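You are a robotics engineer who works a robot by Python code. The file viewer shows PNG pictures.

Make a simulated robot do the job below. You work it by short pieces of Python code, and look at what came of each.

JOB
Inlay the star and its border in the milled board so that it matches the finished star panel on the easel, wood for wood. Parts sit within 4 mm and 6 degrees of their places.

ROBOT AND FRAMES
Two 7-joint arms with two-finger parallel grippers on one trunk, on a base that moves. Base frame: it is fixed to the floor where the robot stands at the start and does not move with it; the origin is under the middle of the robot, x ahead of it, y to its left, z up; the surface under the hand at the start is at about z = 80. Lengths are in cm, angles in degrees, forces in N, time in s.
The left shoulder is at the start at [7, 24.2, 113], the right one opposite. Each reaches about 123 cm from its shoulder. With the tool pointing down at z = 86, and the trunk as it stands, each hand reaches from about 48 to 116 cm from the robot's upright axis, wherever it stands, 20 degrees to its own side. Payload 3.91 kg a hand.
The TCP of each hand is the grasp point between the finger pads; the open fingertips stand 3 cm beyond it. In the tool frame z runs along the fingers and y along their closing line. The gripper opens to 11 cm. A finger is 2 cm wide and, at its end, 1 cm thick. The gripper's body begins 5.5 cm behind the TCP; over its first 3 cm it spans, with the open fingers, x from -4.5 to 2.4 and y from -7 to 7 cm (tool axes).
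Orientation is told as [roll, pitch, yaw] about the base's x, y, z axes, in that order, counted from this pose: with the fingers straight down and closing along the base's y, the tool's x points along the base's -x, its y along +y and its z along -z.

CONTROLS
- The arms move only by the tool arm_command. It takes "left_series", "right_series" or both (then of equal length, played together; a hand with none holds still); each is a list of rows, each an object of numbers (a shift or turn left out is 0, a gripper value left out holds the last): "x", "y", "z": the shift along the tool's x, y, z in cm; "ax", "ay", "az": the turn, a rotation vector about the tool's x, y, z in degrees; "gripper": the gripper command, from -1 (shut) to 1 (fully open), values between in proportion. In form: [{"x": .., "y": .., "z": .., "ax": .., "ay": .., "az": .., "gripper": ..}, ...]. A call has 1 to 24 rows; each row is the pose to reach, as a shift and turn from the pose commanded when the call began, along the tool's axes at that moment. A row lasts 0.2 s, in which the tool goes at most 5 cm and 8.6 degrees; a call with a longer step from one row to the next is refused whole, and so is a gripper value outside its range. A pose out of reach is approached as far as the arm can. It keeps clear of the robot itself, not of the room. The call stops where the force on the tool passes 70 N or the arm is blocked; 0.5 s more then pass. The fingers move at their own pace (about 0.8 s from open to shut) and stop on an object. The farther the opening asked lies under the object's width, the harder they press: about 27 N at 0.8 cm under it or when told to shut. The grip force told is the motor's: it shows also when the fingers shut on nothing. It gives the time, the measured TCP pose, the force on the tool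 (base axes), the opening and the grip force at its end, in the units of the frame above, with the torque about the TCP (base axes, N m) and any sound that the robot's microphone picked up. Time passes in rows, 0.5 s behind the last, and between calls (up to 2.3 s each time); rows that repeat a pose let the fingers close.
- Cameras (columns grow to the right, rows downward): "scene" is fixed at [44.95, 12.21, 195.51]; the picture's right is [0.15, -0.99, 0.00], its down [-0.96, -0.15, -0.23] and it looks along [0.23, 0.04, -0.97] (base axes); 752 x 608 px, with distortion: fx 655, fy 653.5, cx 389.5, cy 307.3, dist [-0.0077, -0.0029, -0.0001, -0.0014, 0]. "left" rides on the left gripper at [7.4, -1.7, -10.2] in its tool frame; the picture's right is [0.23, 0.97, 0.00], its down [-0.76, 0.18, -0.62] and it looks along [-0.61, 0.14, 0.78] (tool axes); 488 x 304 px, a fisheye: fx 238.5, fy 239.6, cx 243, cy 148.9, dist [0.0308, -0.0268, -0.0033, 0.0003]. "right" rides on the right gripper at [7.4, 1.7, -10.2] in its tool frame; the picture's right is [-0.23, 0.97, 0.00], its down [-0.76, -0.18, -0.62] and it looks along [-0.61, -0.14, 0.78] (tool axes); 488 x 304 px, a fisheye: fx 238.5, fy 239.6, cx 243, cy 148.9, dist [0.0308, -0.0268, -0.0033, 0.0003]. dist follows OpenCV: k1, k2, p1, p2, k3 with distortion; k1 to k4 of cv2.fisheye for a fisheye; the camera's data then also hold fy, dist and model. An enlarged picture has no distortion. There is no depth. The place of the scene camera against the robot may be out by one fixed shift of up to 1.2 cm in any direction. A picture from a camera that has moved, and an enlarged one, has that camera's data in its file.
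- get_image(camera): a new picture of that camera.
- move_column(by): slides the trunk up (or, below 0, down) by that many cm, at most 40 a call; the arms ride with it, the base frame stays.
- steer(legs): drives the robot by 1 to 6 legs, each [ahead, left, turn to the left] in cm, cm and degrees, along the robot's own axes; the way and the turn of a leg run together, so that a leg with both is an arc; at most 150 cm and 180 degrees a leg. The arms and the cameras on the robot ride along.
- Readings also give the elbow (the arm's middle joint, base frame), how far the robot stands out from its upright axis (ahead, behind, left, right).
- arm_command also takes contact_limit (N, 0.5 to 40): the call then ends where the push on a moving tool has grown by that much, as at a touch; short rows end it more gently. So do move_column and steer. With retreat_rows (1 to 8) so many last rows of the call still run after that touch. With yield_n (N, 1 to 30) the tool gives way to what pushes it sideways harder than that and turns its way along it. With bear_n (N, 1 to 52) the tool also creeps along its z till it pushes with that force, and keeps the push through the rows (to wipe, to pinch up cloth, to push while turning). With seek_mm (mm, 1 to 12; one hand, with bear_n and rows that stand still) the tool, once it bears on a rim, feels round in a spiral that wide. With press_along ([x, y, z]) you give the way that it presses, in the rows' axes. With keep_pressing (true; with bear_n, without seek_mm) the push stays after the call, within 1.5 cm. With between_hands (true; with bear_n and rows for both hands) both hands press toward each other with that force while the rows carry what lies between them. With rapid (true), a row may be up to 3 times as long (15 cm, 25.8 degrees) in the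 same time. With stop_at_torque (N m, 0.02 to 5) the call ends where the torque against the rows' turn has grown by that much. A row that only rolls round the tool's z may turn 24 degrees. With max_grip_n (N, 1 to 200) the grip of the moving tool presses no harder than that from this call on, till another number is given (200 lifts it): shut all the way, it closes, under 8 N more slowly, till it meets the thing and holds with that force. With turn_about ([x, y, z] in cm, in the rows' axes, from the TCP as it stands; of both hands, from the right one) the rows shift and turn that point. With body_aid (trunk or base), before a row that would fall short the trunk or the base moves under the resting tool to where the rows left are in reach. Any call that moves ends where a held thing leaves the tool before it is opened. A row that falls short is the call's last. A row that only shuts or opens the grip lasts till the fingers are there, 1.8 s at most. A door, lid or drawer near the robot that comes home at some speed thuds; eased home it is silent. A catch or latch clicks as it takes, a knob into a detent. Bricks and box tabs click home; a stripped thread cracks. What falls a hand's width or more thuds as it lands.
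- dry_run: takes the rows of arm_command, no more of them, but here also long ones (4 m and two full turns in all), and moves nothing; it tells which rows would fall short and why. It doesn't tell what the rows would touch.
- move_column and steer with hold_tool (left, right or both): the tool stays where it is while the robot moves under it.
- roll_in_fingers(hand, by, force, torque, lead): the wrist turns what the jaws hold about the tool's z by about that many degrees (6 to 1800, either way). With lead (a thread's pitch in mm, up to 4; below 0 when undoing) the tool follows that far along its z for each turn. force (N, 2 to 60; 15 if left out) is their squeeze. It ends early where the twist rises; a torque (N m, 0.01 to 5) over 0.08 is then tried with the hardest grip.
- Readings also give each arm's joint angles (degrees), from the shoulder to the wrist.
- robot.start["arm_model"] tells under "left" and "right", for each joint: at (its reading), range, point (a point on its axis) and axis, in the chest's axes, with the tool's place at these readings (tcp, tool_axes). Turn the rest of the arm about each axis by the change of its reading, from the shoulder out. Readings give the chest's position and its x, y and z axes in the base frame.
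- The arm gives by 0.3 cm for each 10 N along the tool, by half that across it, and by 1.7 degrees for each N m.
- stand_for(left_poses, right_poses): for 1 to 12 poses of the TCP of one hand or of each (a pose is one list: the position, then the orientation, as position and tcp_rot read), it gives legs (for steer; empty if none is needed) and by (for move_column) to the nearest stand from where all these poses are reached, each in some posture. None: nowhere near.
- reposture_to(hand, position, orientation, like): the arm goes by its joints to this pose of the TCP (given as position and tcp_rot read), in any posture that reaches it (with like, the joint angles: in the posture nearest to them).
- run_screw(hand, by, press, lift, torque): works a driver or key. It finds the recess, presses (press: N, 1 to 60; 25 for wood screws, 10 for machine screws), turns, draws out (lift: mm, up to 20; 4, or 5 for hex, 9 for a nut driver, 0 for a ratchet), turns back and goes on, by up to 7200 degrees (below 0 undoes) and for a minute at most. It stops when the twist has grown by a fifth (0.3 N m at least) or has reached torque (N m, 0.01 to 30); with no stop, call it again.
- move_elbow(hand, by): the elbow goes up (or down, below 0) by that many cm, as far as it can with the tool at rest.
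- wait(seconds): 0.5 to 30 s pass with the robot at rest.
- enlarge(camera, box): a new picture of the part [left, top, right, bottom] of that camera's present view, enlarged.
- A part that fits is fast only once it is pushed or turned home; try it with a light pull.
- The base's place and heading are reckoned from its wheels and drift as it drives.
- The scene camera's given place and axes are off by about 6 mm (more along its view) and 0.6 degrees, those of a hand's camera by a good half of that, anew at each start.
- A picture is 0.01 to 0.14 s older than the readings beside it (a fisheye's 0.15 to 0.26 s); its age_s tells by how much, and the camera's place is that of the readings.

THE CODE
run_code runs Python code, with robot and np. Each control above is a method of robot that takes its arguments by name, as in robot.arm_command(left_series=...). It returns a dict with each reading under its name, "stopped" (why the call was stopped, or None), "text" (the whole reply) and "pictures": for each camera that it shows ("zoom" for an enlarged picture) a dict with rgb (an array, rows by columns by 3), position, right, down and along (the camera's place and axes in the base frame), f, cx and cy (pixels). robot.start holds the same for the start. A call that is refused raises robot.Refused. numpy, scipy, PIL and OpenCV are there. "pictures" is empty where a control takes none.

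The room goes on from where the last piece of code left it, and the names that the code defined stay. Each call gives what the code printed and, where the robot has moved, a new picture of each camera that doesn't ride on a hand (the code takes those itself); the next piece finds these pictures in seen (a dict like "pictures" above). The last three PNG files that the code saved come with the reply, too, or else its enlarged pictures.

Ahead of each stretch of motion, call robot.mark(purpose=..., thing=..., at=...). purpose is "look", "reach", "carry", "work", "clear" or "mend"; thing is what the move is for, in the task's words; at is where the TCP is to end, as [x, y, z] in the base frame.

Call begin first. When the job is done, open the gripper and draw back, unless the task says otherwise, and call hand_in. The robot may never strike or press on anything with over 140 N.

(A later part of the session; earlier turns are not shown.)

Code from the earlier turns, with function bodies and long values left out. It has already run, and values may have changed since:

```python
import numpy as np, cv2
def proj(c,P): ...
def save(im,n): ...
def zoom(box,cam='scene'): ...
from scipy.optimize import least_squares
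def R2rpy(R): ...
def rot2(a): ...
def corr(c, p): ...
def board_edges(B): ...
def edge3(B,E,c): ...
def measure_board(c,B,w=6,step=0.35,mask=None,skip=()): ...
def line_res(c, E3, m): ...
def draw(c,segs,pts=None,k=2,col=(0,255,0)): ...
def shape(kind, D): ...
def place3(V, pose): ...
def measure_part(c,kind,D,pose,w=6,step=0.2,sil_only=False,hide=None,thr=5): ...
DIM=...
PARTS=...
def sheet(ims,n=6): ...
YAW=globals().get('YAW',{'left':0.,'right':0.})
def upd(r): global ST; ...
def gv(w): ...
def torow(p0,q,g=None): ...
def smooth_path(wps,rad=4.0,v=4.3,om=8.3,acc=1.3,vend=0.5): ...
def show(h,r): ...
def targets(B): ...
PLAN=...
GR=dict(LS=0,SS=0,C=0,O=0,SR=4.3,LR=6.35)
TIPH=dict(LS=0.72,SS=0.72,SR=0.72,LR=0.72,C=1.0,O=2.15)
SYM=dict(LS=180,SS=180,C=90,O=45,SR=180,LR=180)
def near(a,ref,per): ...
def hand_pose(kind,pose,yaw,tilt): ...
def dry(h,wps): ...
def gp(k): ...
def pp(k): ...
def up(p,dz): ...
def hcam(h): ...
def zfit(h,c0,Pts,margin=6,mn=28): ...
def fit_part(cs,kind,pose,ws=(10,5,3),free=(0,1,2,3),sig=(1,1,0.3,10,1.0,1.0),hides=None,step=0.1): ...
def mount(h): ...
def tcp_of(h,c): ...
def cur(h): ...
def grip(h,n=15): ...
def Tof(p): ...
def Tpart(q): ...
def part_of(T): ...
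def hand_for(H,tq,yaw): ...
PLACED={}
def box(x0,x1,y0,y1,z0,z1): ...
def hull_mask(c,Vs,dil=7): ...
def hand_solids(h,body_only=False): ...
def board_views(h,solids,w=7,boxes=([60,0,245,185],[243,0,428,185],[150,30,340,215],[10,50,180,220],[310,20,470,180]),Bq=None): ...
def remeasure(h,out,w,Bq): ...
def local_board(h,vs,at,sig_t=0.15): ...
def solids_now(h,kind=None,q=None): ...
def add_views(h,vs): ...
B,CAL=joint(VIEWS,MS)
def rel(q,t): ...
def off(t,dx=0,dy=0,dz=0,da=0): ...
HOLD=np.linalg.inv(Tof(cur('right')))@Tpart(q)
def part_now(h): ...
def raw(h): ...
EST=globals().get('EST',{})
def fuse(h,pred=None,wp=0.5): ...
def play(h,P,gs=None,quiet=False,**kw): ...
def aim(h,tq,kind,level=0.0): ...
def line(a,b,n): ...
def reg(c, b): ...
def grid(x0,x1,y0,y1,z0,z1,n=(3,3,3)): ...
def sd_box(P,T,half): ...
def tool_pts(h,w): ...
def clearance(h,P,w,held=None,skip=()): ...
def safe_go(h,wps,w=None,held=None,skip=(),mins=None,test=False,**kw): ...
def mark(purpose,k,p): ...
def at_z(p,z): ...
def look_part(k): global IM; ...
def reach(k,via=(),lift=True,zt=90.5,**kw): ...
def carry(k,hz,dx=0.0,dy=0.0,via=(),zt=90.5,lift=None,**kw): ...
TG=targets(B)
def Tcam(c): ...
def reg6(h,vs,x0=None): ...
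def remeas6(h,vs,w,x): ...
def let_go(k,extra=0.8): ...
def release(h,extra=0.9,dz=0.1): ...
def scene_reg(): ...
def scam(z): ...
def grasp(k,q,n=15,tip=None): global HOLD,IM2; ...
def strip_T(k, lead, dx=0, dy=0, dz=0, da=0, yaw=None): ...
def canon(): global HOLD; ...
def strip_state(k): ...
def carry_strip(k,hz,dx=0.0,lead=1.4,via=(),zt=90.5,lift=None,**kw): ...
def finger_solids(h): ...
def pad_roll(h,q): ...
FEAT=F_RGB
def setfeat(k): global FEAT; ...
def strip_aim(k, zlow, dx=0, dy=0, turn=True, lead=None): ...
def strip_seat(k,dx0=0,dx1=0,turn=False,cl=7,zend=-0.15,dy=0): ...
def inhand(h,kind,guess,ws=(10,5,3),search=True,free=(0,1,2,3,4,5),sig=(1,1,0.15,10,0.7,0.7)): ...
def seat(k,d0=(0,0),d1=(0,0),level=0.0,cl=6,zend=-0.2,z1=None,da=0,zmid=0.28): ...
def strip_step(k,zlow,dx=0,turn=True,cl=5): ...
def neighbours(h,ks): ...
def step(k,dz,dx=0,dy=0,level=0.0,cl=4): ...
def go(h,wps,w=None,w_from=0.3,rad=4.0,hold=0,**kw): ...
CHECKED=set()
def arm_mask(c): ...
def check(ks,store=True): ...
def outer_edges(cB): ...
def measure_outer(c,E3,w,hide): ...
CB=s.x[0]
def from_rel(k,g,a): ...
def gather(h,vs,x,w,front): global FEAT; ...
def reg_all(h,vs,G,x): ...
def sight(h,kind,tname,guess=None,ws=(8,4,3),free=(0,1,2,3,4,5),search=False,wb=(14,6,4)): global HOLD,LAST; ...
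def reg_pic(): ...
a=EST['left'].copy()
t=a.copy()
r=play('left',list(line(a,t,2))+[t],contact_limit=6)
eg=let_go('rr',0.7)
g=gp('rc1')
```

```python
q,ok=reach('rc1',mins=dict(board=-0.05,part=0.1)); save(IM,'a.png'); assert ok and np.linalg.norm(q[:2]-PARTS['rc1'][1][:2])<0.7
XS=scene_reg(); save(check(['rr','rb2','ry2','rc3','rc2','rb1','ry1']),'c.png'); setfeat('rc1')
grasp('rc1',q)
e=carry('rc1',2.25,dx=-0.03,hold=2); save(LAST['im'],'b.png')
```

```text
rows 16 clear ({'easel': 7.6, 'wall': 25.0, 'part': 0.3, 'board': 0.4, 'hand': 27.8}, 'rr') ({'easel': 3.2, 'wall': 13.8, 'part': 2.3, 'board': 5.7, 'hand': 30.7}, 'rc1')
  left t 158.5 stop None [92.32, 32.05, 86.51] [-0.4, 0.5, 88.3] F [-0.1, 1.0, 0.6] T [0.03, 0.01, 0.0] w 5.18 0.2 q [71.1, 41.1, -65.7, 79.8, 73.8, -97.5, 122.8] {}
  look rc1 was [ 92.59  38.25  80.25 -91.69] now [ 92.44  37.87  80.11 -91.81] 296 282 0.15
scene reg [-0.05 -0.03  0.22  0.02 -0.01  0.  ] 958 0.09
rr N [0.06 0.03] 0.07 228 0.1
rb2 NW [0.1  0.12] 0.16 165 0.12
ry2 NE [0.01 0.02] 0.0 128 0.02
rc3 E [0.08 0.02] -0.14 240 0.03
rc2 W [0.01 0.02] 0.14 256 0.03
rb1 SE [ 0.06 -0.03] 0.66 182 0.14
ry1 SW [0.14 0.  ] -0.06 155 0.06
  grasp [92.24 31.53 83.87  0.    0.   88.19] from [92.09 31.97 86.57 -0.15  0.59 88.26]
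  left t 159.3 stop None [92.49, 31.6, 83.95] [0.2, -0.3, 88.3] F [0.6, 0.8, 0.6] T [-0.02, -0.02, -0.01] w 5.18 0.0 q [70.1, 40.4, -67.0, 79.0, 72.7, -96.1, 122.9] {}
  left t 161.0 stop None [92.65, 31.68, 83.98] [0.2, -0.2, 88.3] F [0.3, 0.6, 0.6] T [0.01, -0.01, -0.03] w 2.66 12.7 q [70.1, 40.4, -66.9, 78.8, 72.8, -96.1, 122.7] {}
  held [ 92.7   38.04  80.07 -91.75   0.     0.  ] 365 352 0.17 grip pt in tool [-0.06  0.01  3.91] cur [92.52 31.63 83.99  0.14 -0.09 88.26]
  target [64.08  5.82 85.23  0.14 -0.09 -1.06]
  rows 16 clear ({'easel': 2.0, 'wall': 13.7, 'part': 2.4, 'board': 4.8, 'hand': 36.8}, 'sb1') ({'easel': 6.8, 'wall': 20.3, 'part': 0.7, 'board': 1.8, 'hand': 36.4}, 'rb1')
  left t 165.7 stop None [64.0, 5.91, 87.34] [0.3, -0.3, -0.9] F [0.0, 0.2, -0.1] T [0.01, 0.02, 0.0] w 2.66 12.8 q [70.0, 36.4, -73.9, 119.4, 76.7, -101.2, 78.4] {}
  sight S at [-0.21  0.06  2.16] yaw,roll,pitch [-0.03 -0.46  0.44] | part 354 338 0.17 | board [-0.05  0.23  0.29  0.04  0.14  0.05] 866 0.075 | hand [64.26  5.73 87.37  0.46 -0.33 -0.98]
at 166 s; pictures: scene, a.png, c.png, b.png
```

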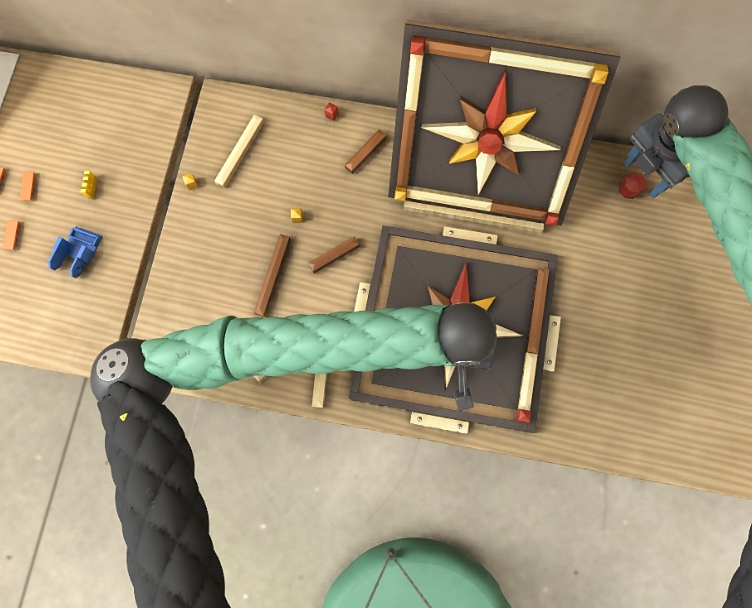

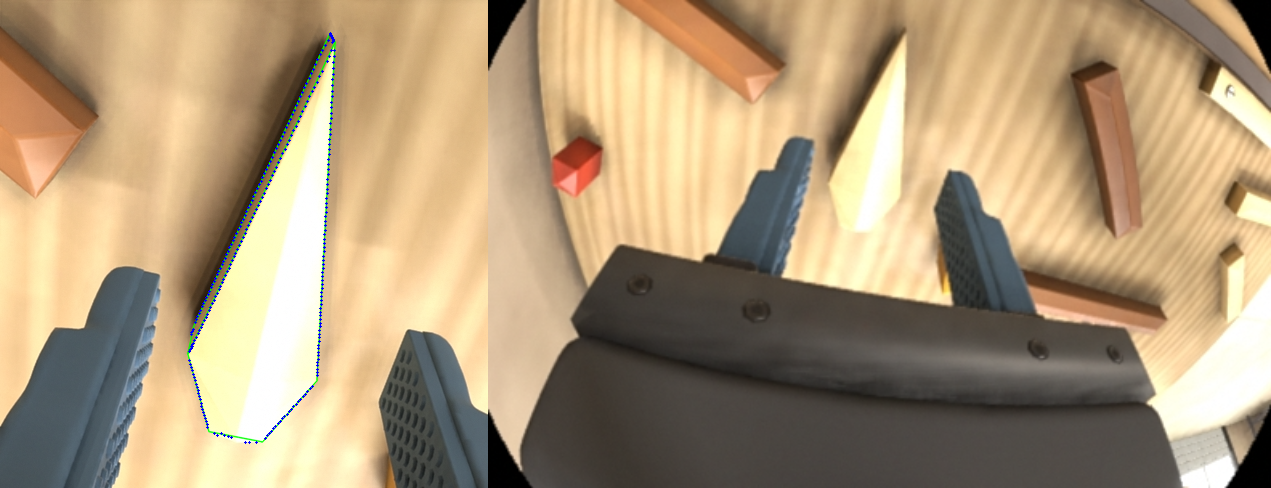

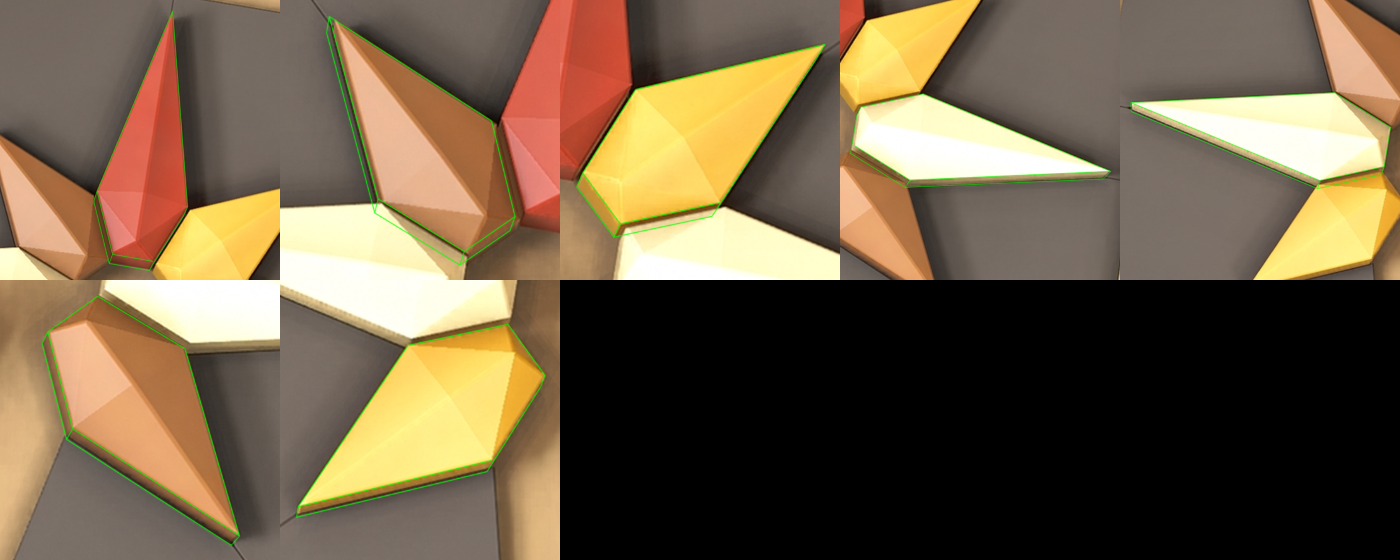

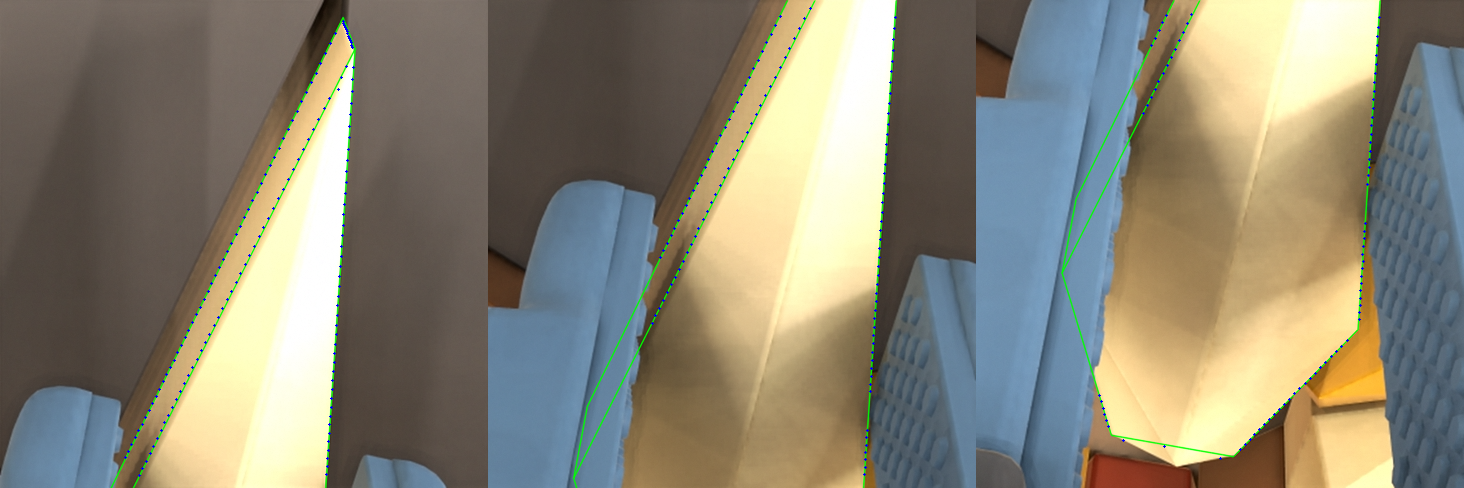

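```python
PLACED['rb2']=from_rel('rb2',(0.0,0.07),-0.3)
r=step('rc1',0.8,dx=0.0,dy=-0.02); assert not r['stopped']
if abs(LAST['eg'][1])<0.15 and abs(LAST['e'][3])<0.6: r=seat('rc1',(-0.02,0.0),(0.08,0.0),zmid=0.34)
save(LAST['im'],'a.png')
```

```text
step [-0.21  0.09 -1.36 -0.    0.    0.03]
  left t 167.7 stop None [63.88, 5.92, 86.06] [0.3, -0.3, -0.9] F [0.0, -0.1, -0.3] T [0.01, -0.02, 0.02] w 2.66 12.8 q [69.1, 36.5, -74.4, 119.3, 75.6, -100.5, 78.2] {}
  sight S at [-0.05 -0.04  0.79] yaw,roll,pitch [-0.03 -0.28  0.43] | part 353 341 0.16 | board [-0.1   0.03  0.34 -0.05  0.07  0.05] 774 0.061 | hand [64.1   5.84 86.    0.4  -0.32 -0.97]
  seat [-0.03 -0.04 -0.03 -0.    0.    0.03]
  left t 169.6 stop stopped in row 7 (left hand): the force on the tool changed by as much as was asked; the commanded pose now lies on the row's line, as far along as the tool got [63.73, 5.86, 85.4] [0.4, -0.3, -0.9] F [-0.7, 0.7, 1.2] T [0.01, 0.0, 0.02] w 2.62 16.3 q [68.8, 36.6, -75.2, 119.3, 74.9, -99.8, 78.2] {}
  sight S at [-0.03 -0.08 -0.12] yaw,roll,pitch [-0.17 -2.16  1.25] | part 362 343 0.16 | board [ 0.07  0.12  0.25  0.03  0.19 -0.07] 736 0.057 | hand [63.98  5.81 85.24  0.44 -0.34 -0.95]
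at 170 s; pictures: scene, a.png
```

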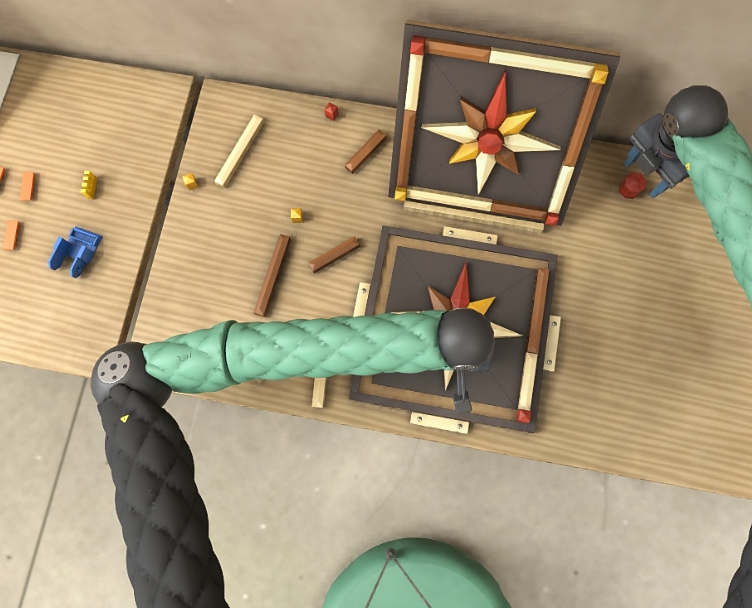

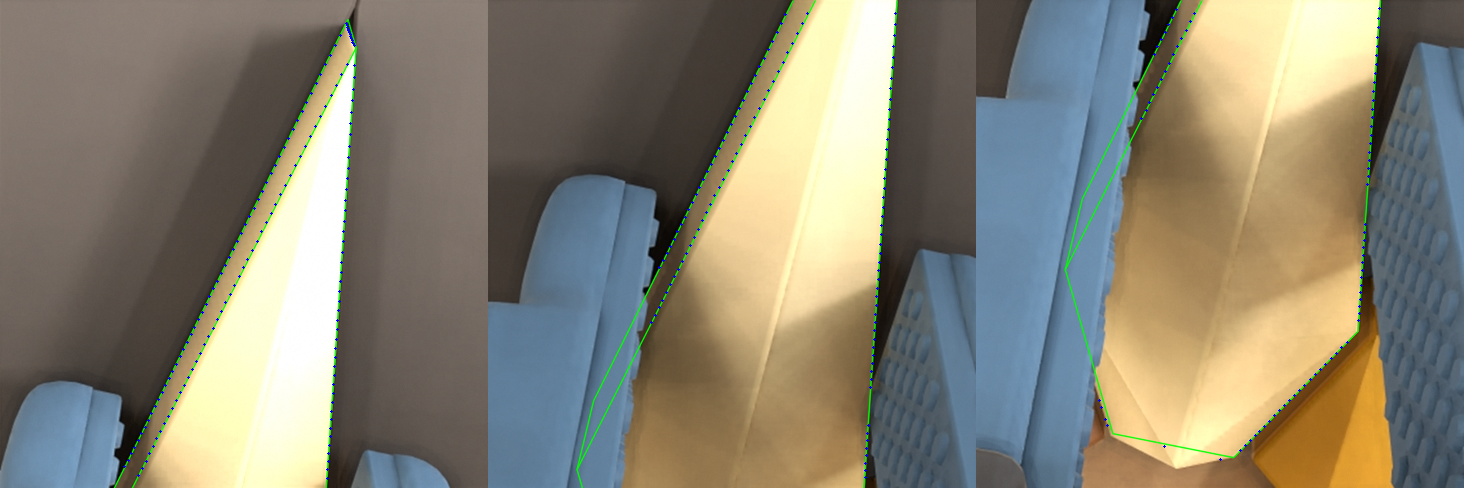

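```python
eg=let_go('rc1',0.7); assert eg[2]<0.25
setfeat('cy2'); qc,ok=reach('cy2',mins=dict(board=-0.05,part=0.1)); save(IM,'a.png'); print(ok)
XS=scene_reg(); save(check(['rc1','rr','ry2','rc3','rc2','rb1','ry1']),'c.png')
z=zoom([425,295,487,345]); c=scam(z); segs=[s for k in('rc1','rr','ry2','rc3','rc2','rb1','ry1','rb2') for s in [place3(shape(PARTS[k][0],DIM)[0],PLACED[k])[[5,6]]]]
V=place3(shape('O',DIM)[0],off(TG['O'],dz=1.5)); save(draw(c,segs+[V[[i,(i+1)%8]] for i in range(8)],k=1),'b.png')
```

```text
left t 171.3 stop None [63.86, 5.82, 85.42] [0.3, -0.1, -0.9] F [-0.3, -0.6, -0.9] T [-0.01, -0.02, 0.01] w 3.28 0.0 q [68.8, 36.6, -75.1, 119.2, 75.2, -100.0, 78.2] {}
  sight S at [-0.01 -0.07 -0.01] yaw,roll,pitch [-0.2  -2.2   1.29] | part 491 425 0.14 | board [-0.07  0.01  0.17 -0.01  0.04 -0.05] 738 0.054 | hand [64.    5.72 85.37  0.51 -0.19 -0.95]
  rows 14 clear ({'easel': 17.6, 'wall': 35.5, 'part': 0.1, 'board': 0.5, 'hand': 37.6}, 'rc1') ({'easel': 11.7, 'wall': 20.5, 'part': 1.7, 'board': 5.7, 'hand': 39.4}, 'cy2')
  left t 175.0 stop None [86.07, 37.86, 86.98] [-0.3, -0.2, 11.6] F [0.3, 0.9, 0.4] T [0.02, -0.03, -0.01] w 4.37 0.1 q [74.2, 51.3, -73.0, 89.3, 79.7, -93.5, 47.6] {}
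  look cy2 was [86.46 37.73 80.25 11.34] now [86.31 37.4  80.1  11.41] 165 158 0.11
True
scene reg [ 0.   -0.1   0.2  -0.02 -0.04  0.  ] 837 0.08
rc1 S [0.06 0.04] -0.01 164 0.09
rr N [0.06 0.03] 0.08 227 0.1
ry2 NE [0.02 0.02] -0.0 128 0.02
rc3 E [0.08 0.03] -0.14 240 0.03
rc2 W [0.01 0.02] 0.14 256 0.03
rb1 SE [ 0.06 -0.02] 0.65 183 0.12
ry1 SW [0.14 0.  ] -0.06 156 0.04
at 175 s; pictures: scene, a.png, c.png, b.png
```

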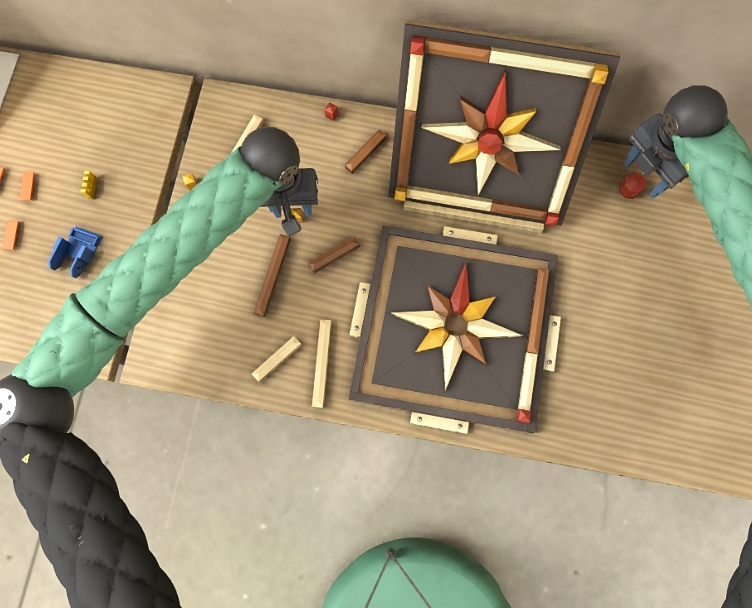

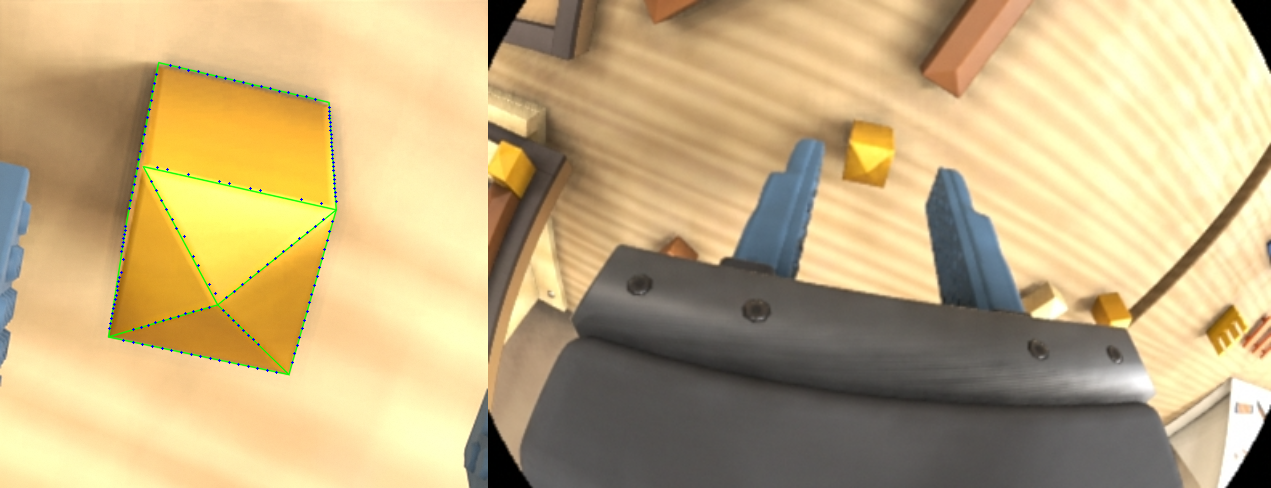

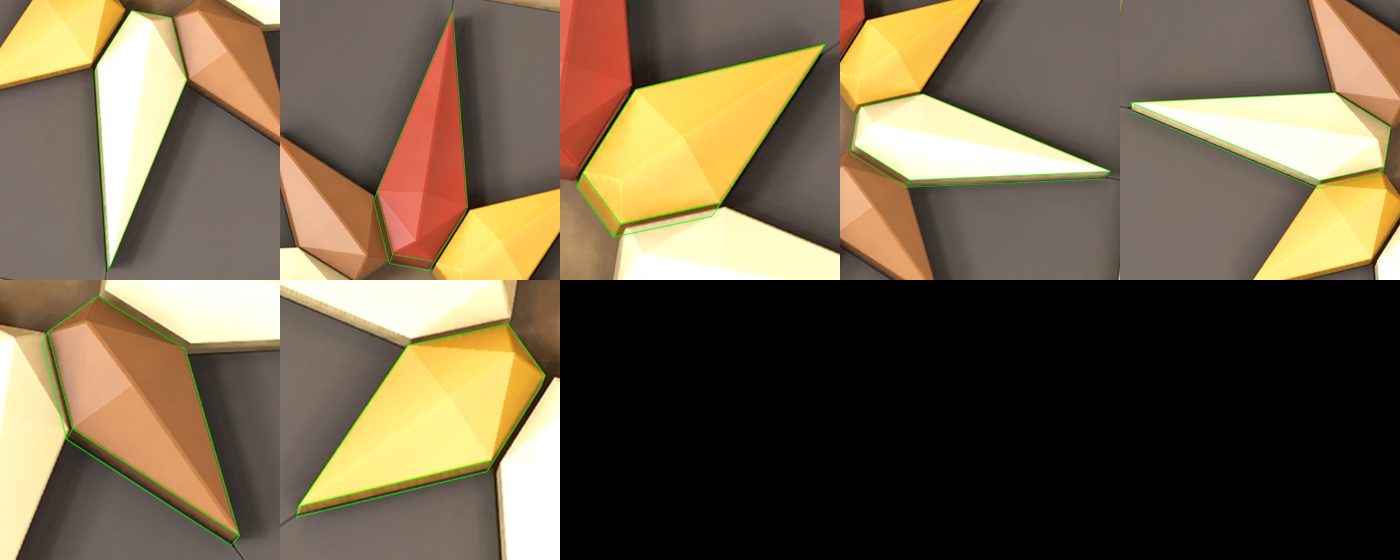

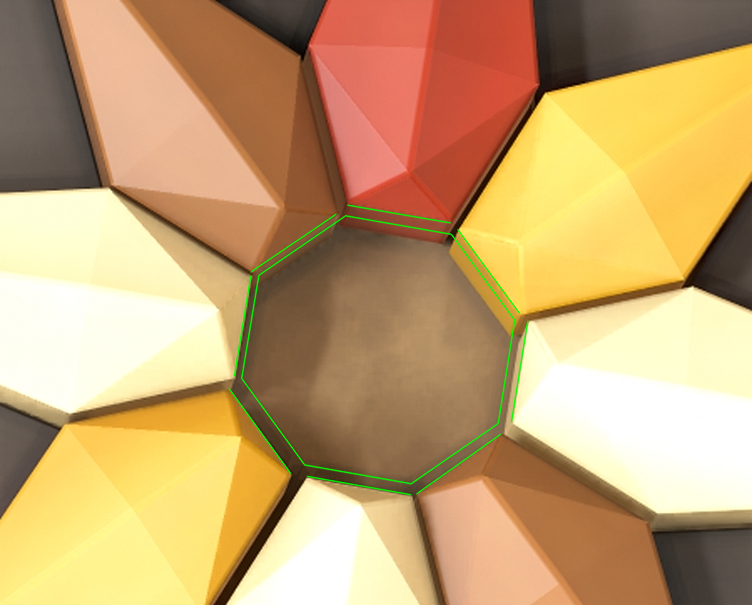

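```python
TIPH['O']=2.3; setfeat('O'); fuse('right',EST['right'].copy(),0.5)
qO,ok=look_part('O'); assert ok
mark('reach','O',gp('O')); grasp('O',qO); save(IM2,'a.png')
e=carry('O',2.55,hold=2,zt=92.5,via=[np.r_[86,-15,92.5,0,0,-226]]); save(LAST['im'],'b.png'); save(reg_pic(),'c.png'); print(HOLD[:3].round(3))
```

```text
look O was [102.07 -23.12  80.25  -1.67] now [102.18 -23.31  80.34  -1.15] 254 248 0.19
  grasp [ 102.18  -23.31   85.67    0.      0.   -226.15] from [ 102.07  -23.51   88.44   -0.11    0.28 -226.62]
  right t 176.1 stop None [102.24, -23.29, 85.46] [0.0, 0.3, 133.8] F [-0.7, -0.2, -0.2] T [0.02, 0.02, -0.01] w 6.24 0.1 q [77.9, 26.7, -73.7, 58.9, -105.3, 92.9, 76.4] {}
  right t 177.6 stop None [102.28, -23.27, 85.47] [0.2, 0.0, 133.8] F [-0.7, -0.6, 2.3] T [-0.01, 0.0, 0.01] w 3.69 12.6 q [78.0, 26.5, -73.7, 58.5, -105.2, 93.1, 76.2] {}
  held [102.06 -23.44  80.15 -46.03  -0.21   0.  ] 229 225 0.19 grip pt in tool [-0.01  0.1   5.32] cur [ 102.16  -23.35   85.46    0.21    0.01 -226.03]
  target [  70.56    5.78   86.64    0.      0.01 -226.06]
  rows 16 clear ({'easel': 4.6, 'wall': 1.6, 'part': 99.0, 'board': 9.7, 'hand': 45.7}, None) ({'easel': 5.0, 'wall': 11.1, 'part': 0.8, 'board': 2.1, 'hand': 21.3}, 'rb2')
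  right t 181.4 stop None [70.43, 5.68, 89.14] [-0.1, -0.1, 133.7] F [-0.4, -0.4, -0.1] T [0.01, -0.02, -0.01] w 3.72 12.6 q [75.7, 23.2, -77.6, 104.9, -101.7, 99.2, 125.5] {}
  sight O at [-0.14  0.21  2.42] yaw,roll,pitch [-0.12  0.18  0.68] | part 242 236 0.14 | board [-0.06 -0.09  0.16 -0.26 -0.05 -0.1 ] 1142 0.091 | hand [  70.43    5.96   89.04   -0.18   -0.36 -226.19]
[[ 1.     0.     0.006 -0.008]
 [ 0.    -1.     0.     0.105]
 [ 0.006  0.    -1.     5.303]]
at 181 s; pictures: scene, a.png, b.png, c.png
```

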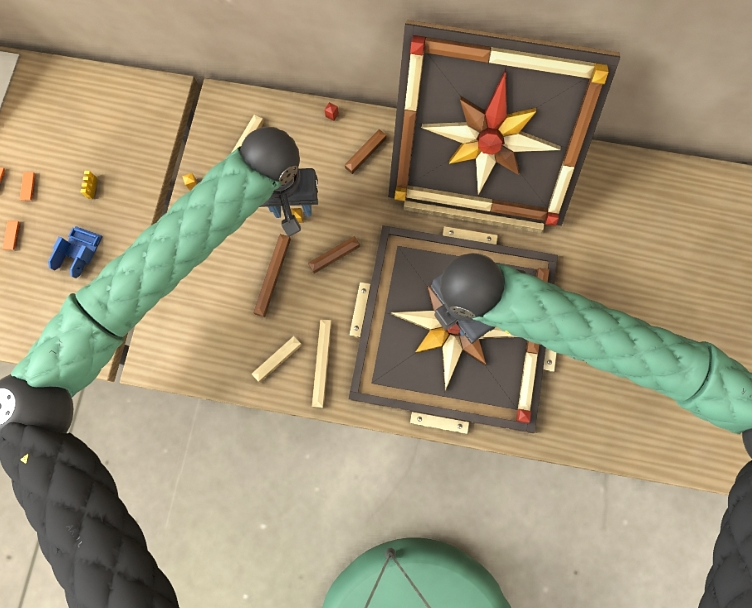

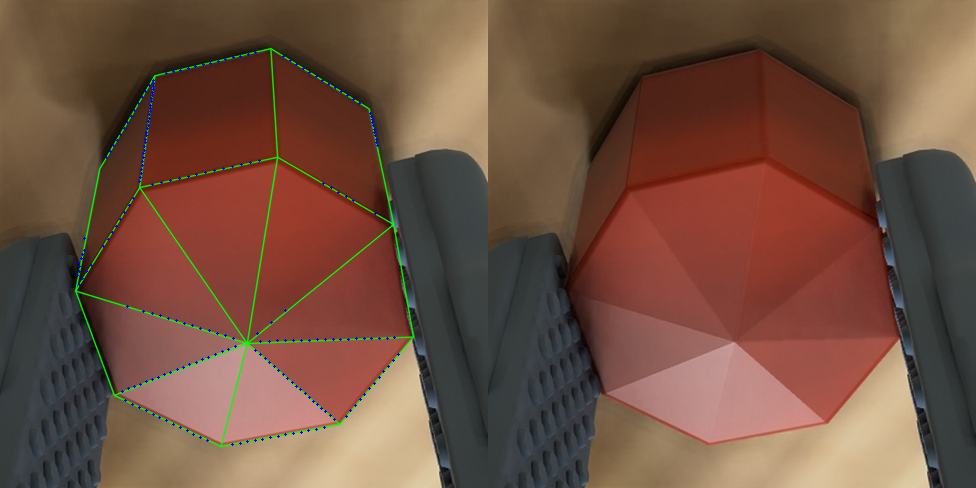

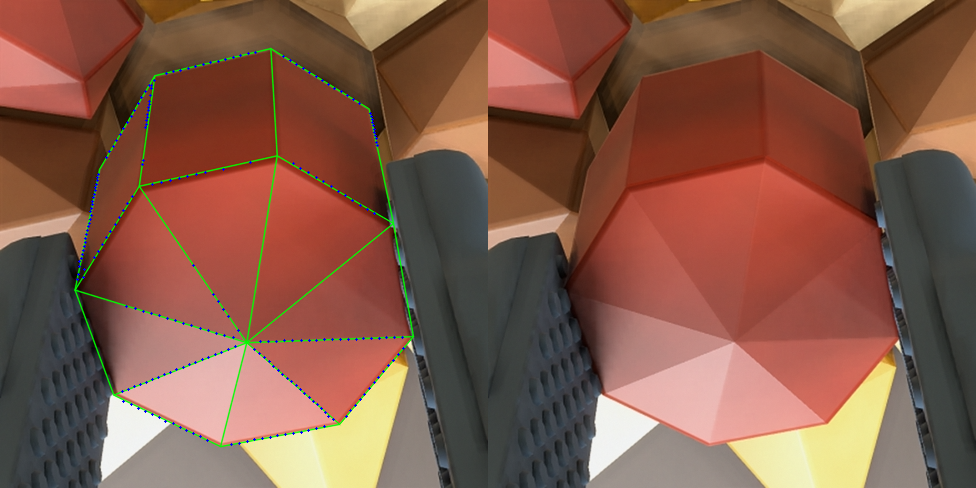

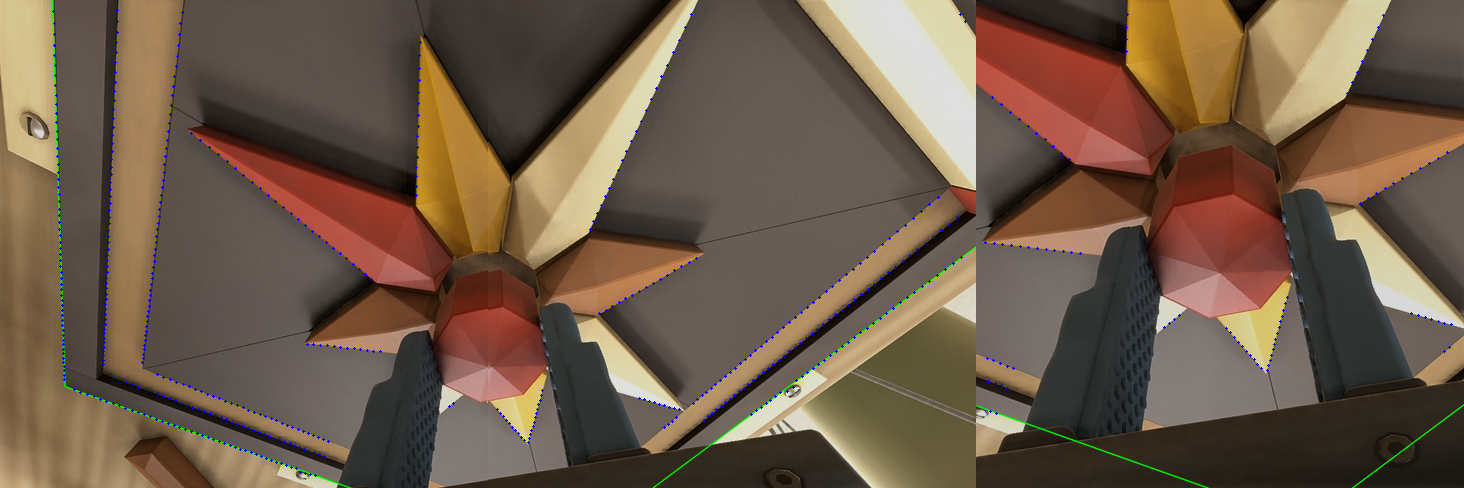

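```python
r=step('O',1.78,dx=-0.02,dy=-0.02,level=1.0); assert not r['stopped']
if np.linalg.norm(LAST['eg'][:2])<0.2: r=seat('O',(-0.02,-0.02),(0,0),level=0.0)
save(LAST['im'],'a.png')
```

```text
step [ 0.09 -0.18 -0.64  0.18  0.68  0.12]
  right t 183.0 stop None [70.79, 5.71, 88.33] [-0.1, 0.6, 133.8] F [0.2, 0.3, 0.1] T [-0.02, -0.03, -0.01] w 3.72 13.1 q [75.4, 23.3, -78.2, 104.9, -102.7, 99.0, 125.3] {}
  sight O at [ 0.11 -0.01  1.67] yaw,roll,pitch [-0.13  0.2   0.07] | part 218 215 0.11 | board [-0.05 -0.15  0.13 -0.16  0.01  0.  ] 1104 0.093 | hand [  70.63    5.78   88.3    -0.2     0.32 -226.19]
  seat [-0.13 -0.01 -0.12  0.    0.    0.13]
  right t 185.4 stop None [70.59, 5.85, 86.67] [0.0, 0.6, 133.8] F [-0.6, -1.0, 4.6] T [0.02, -0.01, -0.01] w 3.72 13.2 q [74.5, 23.3, -78.8, 104.7, -103.7, 98.1, 125.2] {}
  sight O at [0.01 0.   0.14] yaw,roll,pitch [-0.14  0.18 -0.04] | part 211 205 0.13 | board [ 0.02 -0.03  0.1  -0.24 -0.02  0.04] 958 0.101 | hand [  70.53    5.8    86.76   -0.18    0.3  -226.2 ]
at 185 s; pictures: scene, a.png
```

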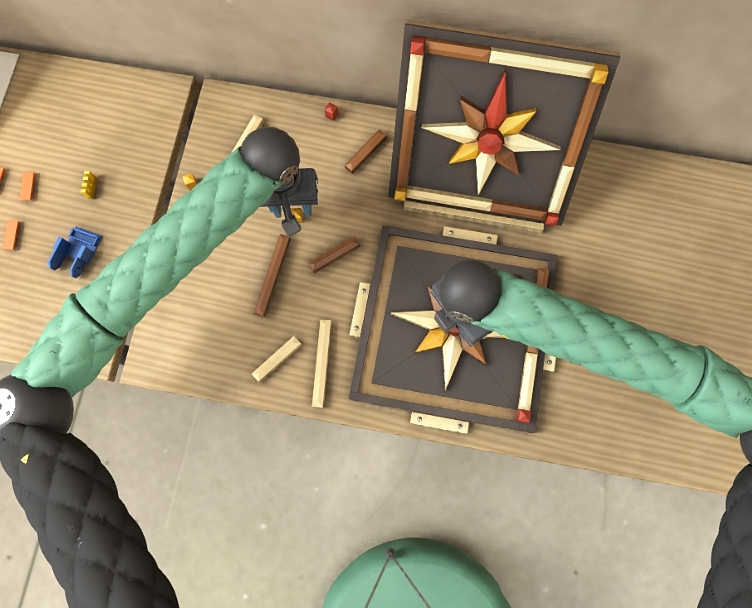

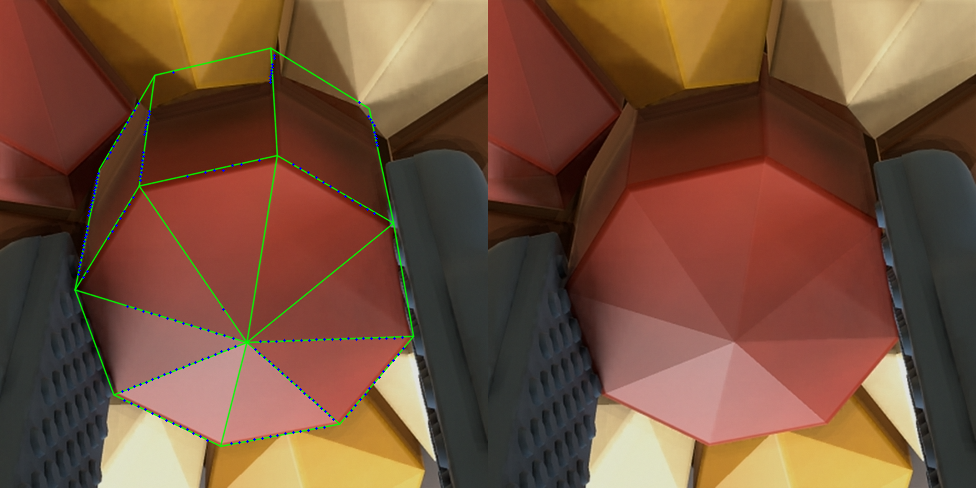

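```python
eg=let_go('O',1.0); assert eg[2]<0.3
a=EST['right'].copy(); park=np.r_[76,-32,96,0,0,-226]; mark('clear','O',park)
r=safe_go('right',[at_z(a,94),park],w=11,w_from=0.4,mins=dict(part=0.05))
XS=scene_reg(); save(check(['O','rc1','rr','ry2','rc3','rc2','rb1','ry1','lb2','sc2']),'c.png')
TIPH['C']=1.6; setfeat('cy2'); fuse('left',EST['left'].copy(),0.5); qc,ok=look_part('cy2'); assert ok
mark('reach','cy2',gp('cy2')); grasp('cy2',qc); save(IM2,'a.png')
print(carry('cy2',1.3,dy=0.3,dx=0,hold=2,test=True,zt=92))
```

```text
right t 186.2 stop None [70.66, 5.67, 86.75] [0.0, 0.5, 134.2] F [-0.8, 0.8, 0.1] T [-0.03, 0.02, -0.01] w 4.7 0.1 q [74.6, 23.3, -78.9, 104.6, -103.6, 98.2, 124.7] {}
  sight O at [-0.06 -0.02  0.13] yaw,roll,pitch [0.28 0.13 0.44] | part 255 245 0.14 | board [ 0.03  0.02  0.13 -0.3   0.08  0.02] 935 0.107 | hand [  70.56    5.88   86.65   -0.07    0.26 -225.71]
  rows 13 clear ({'easel': 15.5, 'wall': 31.3, 'part': 0.2, 'board': 1.8, 'hand': 21.2}, 'O') ({'easel': 13.8, 'wall': 27.6, 'part': 8.4, 'board': 10.0, 'hand': 36.0}, 'lb2')
  right t 189.9 stop None [76.07, -32.24, 96.28] [-0.2, 0.5, 133.7] F [0.4, -0.1, 0.6] T [0.05, 0.0, 0.02] w 10.94 0.0 q [80.5, 56.3, -74.5, 106.7, -93.9, 98.1, 95.6] {}
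scene reg [-0.   -0.1   0.2  -0.02 -0.04  0.01] 838 0.08
O O [-0.1   0.04] 0.48 250 0.1
rc1 S [0.06 0.04] 0.0 162 0.1
rr N [0.06 0.03] 0.08 211 0.09
ry2 NE [0.02 0.02] -0.01 112 0.02
rc3 E [0.09 0.03] -0.14 240 0.03
rc2 W [0.02 0.02] 0.13 255 0.06
rb1 SE [ 0.09 -0.02] -0.01 180 0.08
ry1 SW [0.15 0.  ] -0.04 155 0.08
lb2 right_l [ 0.04 -0.05] -0.01 483 0.03
sc2 right_s [0.04 0.03] -0.12 307 0.09
  look cy2 was [86.46 37.73 80.25 11.34] now [86.27 37.68 80.12 11.36] 169 168 0.09
  grasp [86.27 37.68 84.79  0.    0.   11.36] from [86.09 37.76 87.07 -0.24 -0.33 11.3 ]
  left t 191.5 stop None [86.25, 37.82, 84.81] [0.2, 0.3, 11.5] F [-1.3, -0.3, -1.0] T [0.02, 0.03, 0.01] w 4.37 0.0 q [72.8, 50.6, -73.5, 88.0, 78.8, -92.5, 47.1] {}
  left t 193.4 stop None [86.33, 37.88, 84.86] [0.3, 0.3, 11.5] F [-0.3, 0.1, 0.5] T [0.03, -0.05, -0.02] w 1.8 16.3 q [72.8, 50.6, -73.4, 87.9, 78.7, -92.6, 47.0] {}
  held [ 86.35  37.57  80.13 191.38  -0.32   0.  ] 124 122 0.07 grip pt in tool [-0.04  0.    4.72] cur [86.33 37.54 84.85  0.32  0.17 11.38]
  target [83.9  -7.94 86.04 -0.    0.17 -1.06]
  rows 16 clear ({'easel': 8.2, 'wall': 20.6, 'part': 2.5, 'board': 6.6, 'hand': 47.1}, 'lb1') ({'easel': 4.3, 'wall': 21.1, 'part': 0.1, 'board': 0.8, 'hand': 13.0}, 'lb2')
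False
at 193 s; pictures: scene, c.png, a.png
```

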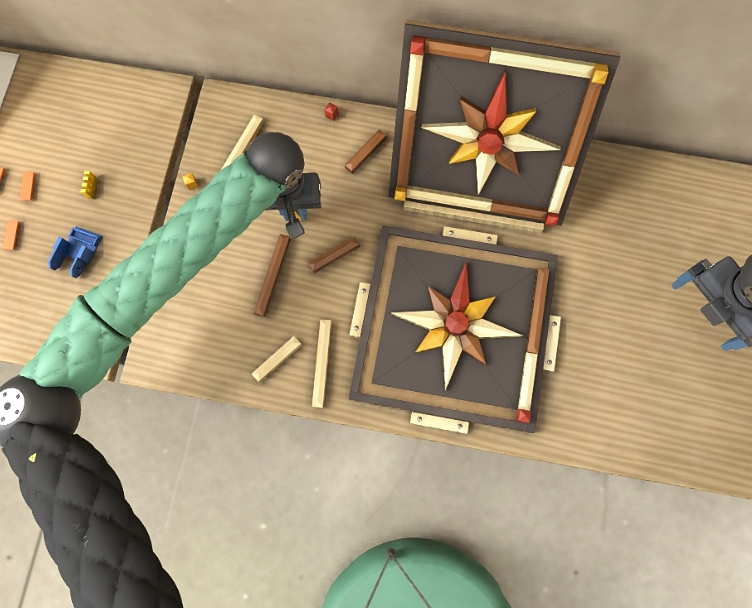

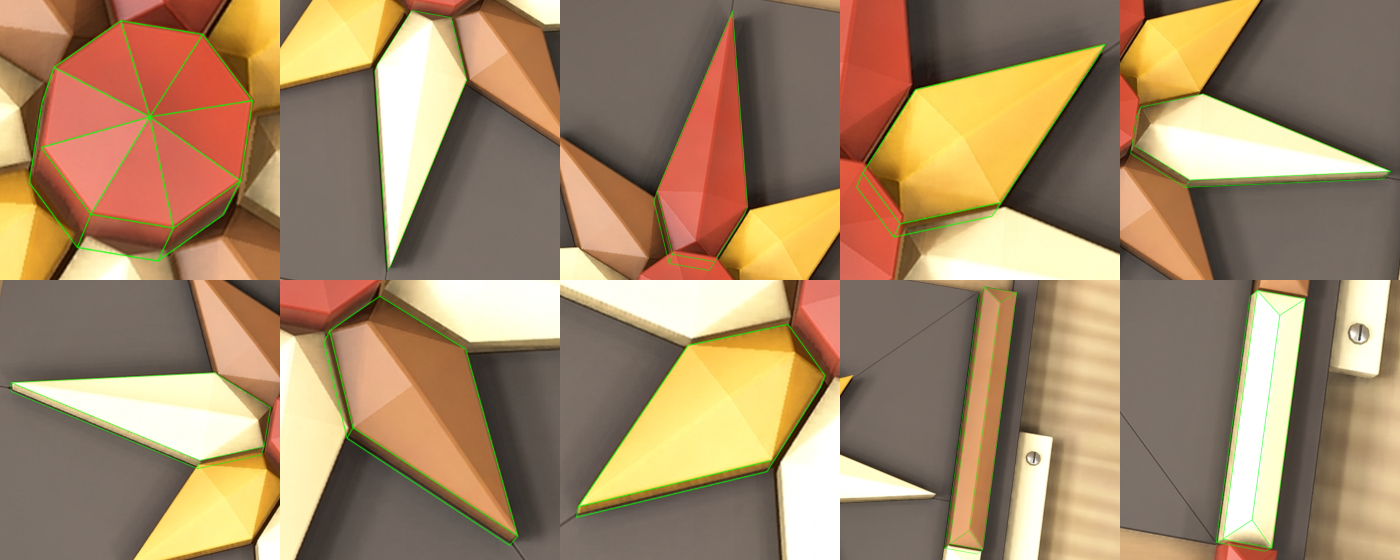

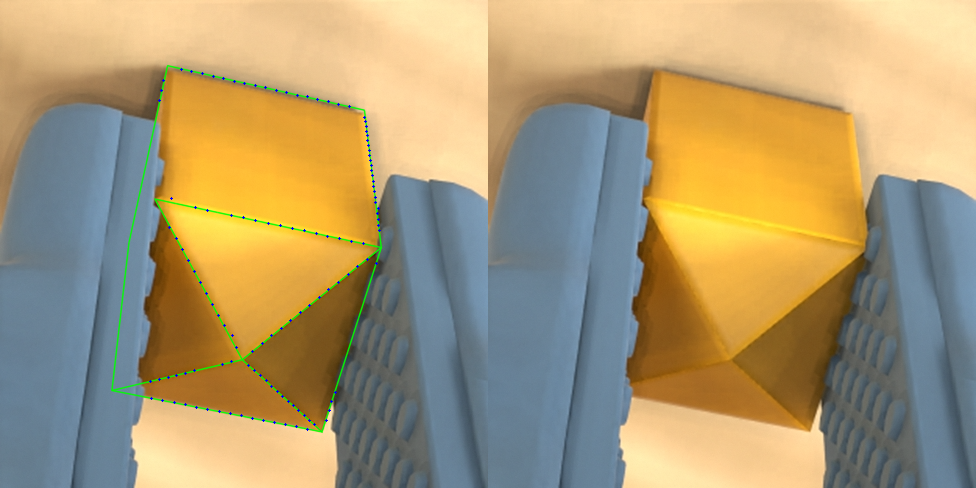

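```python
e=carry('cy2',1.45,dy=0.25,dx=0.4,hold=2,zt=92); save(reg_pic(),'c.png')
r=step('cy2',0.8,dx=-0.02,dy=0.22,level=1.0); assert not r['stopped']; save(LAST['im'],'a.png')
```

```text
target [84.3  -8.   86.04 -0.    0.17 -1.06]
  rows 16 clear ({'easel': 8.2, 'wall': 20.6, 'part': 2.5, 'board': 6.6, 'hand': 47.1}, 'lb1') ({'easel': 3.9, 'wall': 21.0, 'part': 0.5, 'board': 1.0, 'hand': 13.0}, 'lb2')
  left t 197.7 stop None [84.36, -7.7, 87.71] [-0.2, 0.2, -1.3] F [-0.2, -1.1, 0.4] T [-0.01, 0.01, 0.0] w 1.79 16.2 q [77.6, 16.4, -77.7, 83.3, 76.8, -96.5, 63.7] {}
  sight FR at [0.53 0.36 1.46] yaw,roll,pitch [-0.06  0.02  0.63] | part 122 120 0.15 | board [-0.04 -0.05  0.18 -0.16  0.12  0.04] 718 0.047 | hand [84.35 -7.91 87.6  -0.02  0.01 -1.12]
  step [-0.5  -0.13 -0.66  0.02  0.63  0.06]
  left t 199.3 stop None [83.89, -7.9, 87.04] [-0.4, 0.7, -1.1] F [0.1, -0.8, 0.1] T [0.0, 0.02, -0.01] w 1.79 15.7 q [77.0, 16.3, -77.8, 83.5, 76.9, -96.5, 63.9] {}
  sight FR at [0.04 0.27 0.8 ] yaw,roll,pitch [-0.06  0.07 -0.1 ] | part 105 103 0.1 | board [ 0.1  -0.13  0.23 -0.12  0.17 -0.03] 701 0.039 | hand [83.92 -7.98 86.92 -0.07  0.57 -1.12]
at 199 s; pictures: scene, c.png, a.png
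```

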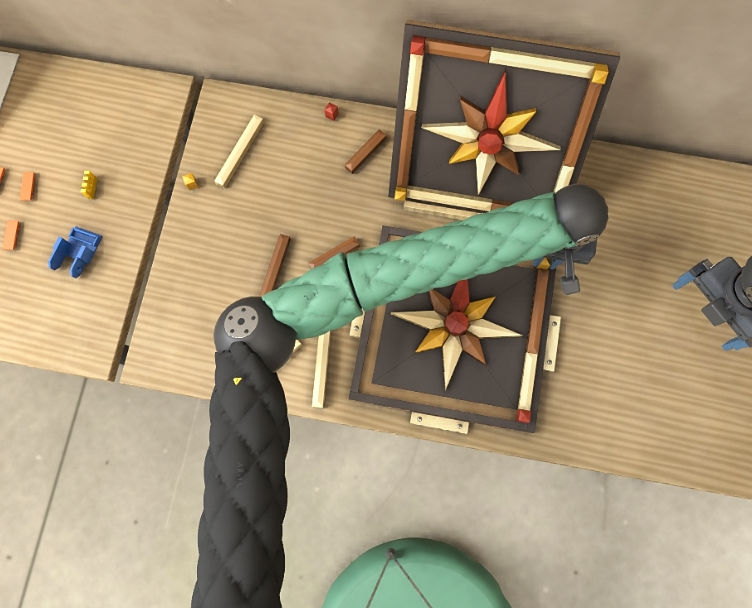

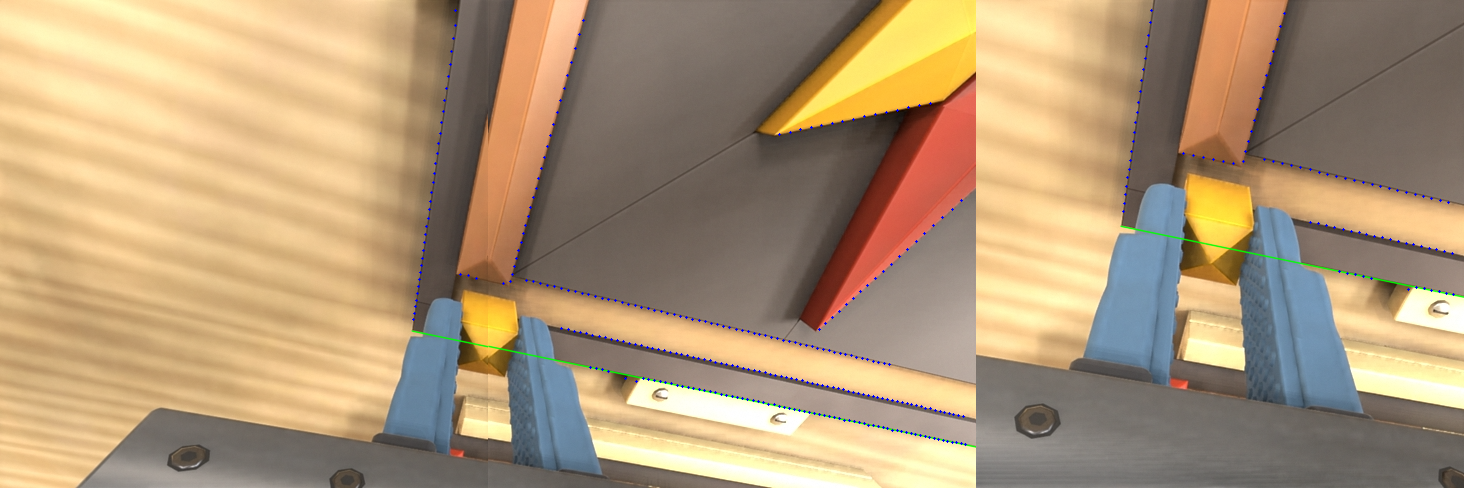

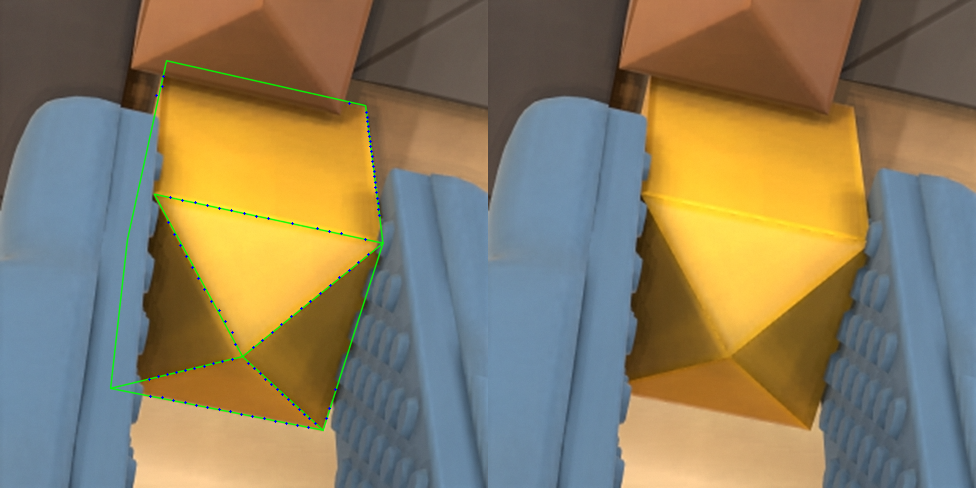

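```python
r=seat('cy2',(-0.03,0.2),(-0.02,0.0),zmid=0.32); save(LAST['im'],'a.png')
```

```text
seat [-0.07 -0.07 -0.04 -0.    0.    0.06]
  left t 201.4 stop None [83.9, -8.1, 86.18] [-0.3, 0.6, -1.1] F [0.0, 0.1, 4.3] T [0.03, 0.0, -0.01] w 1.79 15.7 q [76.5, 16.0, -78.0, 83.1, 76.2, -96.0, 63.8] {}
  sight FR at [ 0.03 -0.01 -0.03] yaw,roll,pitch [-0.06  0.05 -0.61] | part 102 100 0.13 | board [ 0.12  0.01  0.16 -0.04  0.32  0.03] 678 0.046 | hand [83.96 -8.24 86.04 -0.05  0.53 -1.12]
at 201 s; pictures: scene, a.png
```

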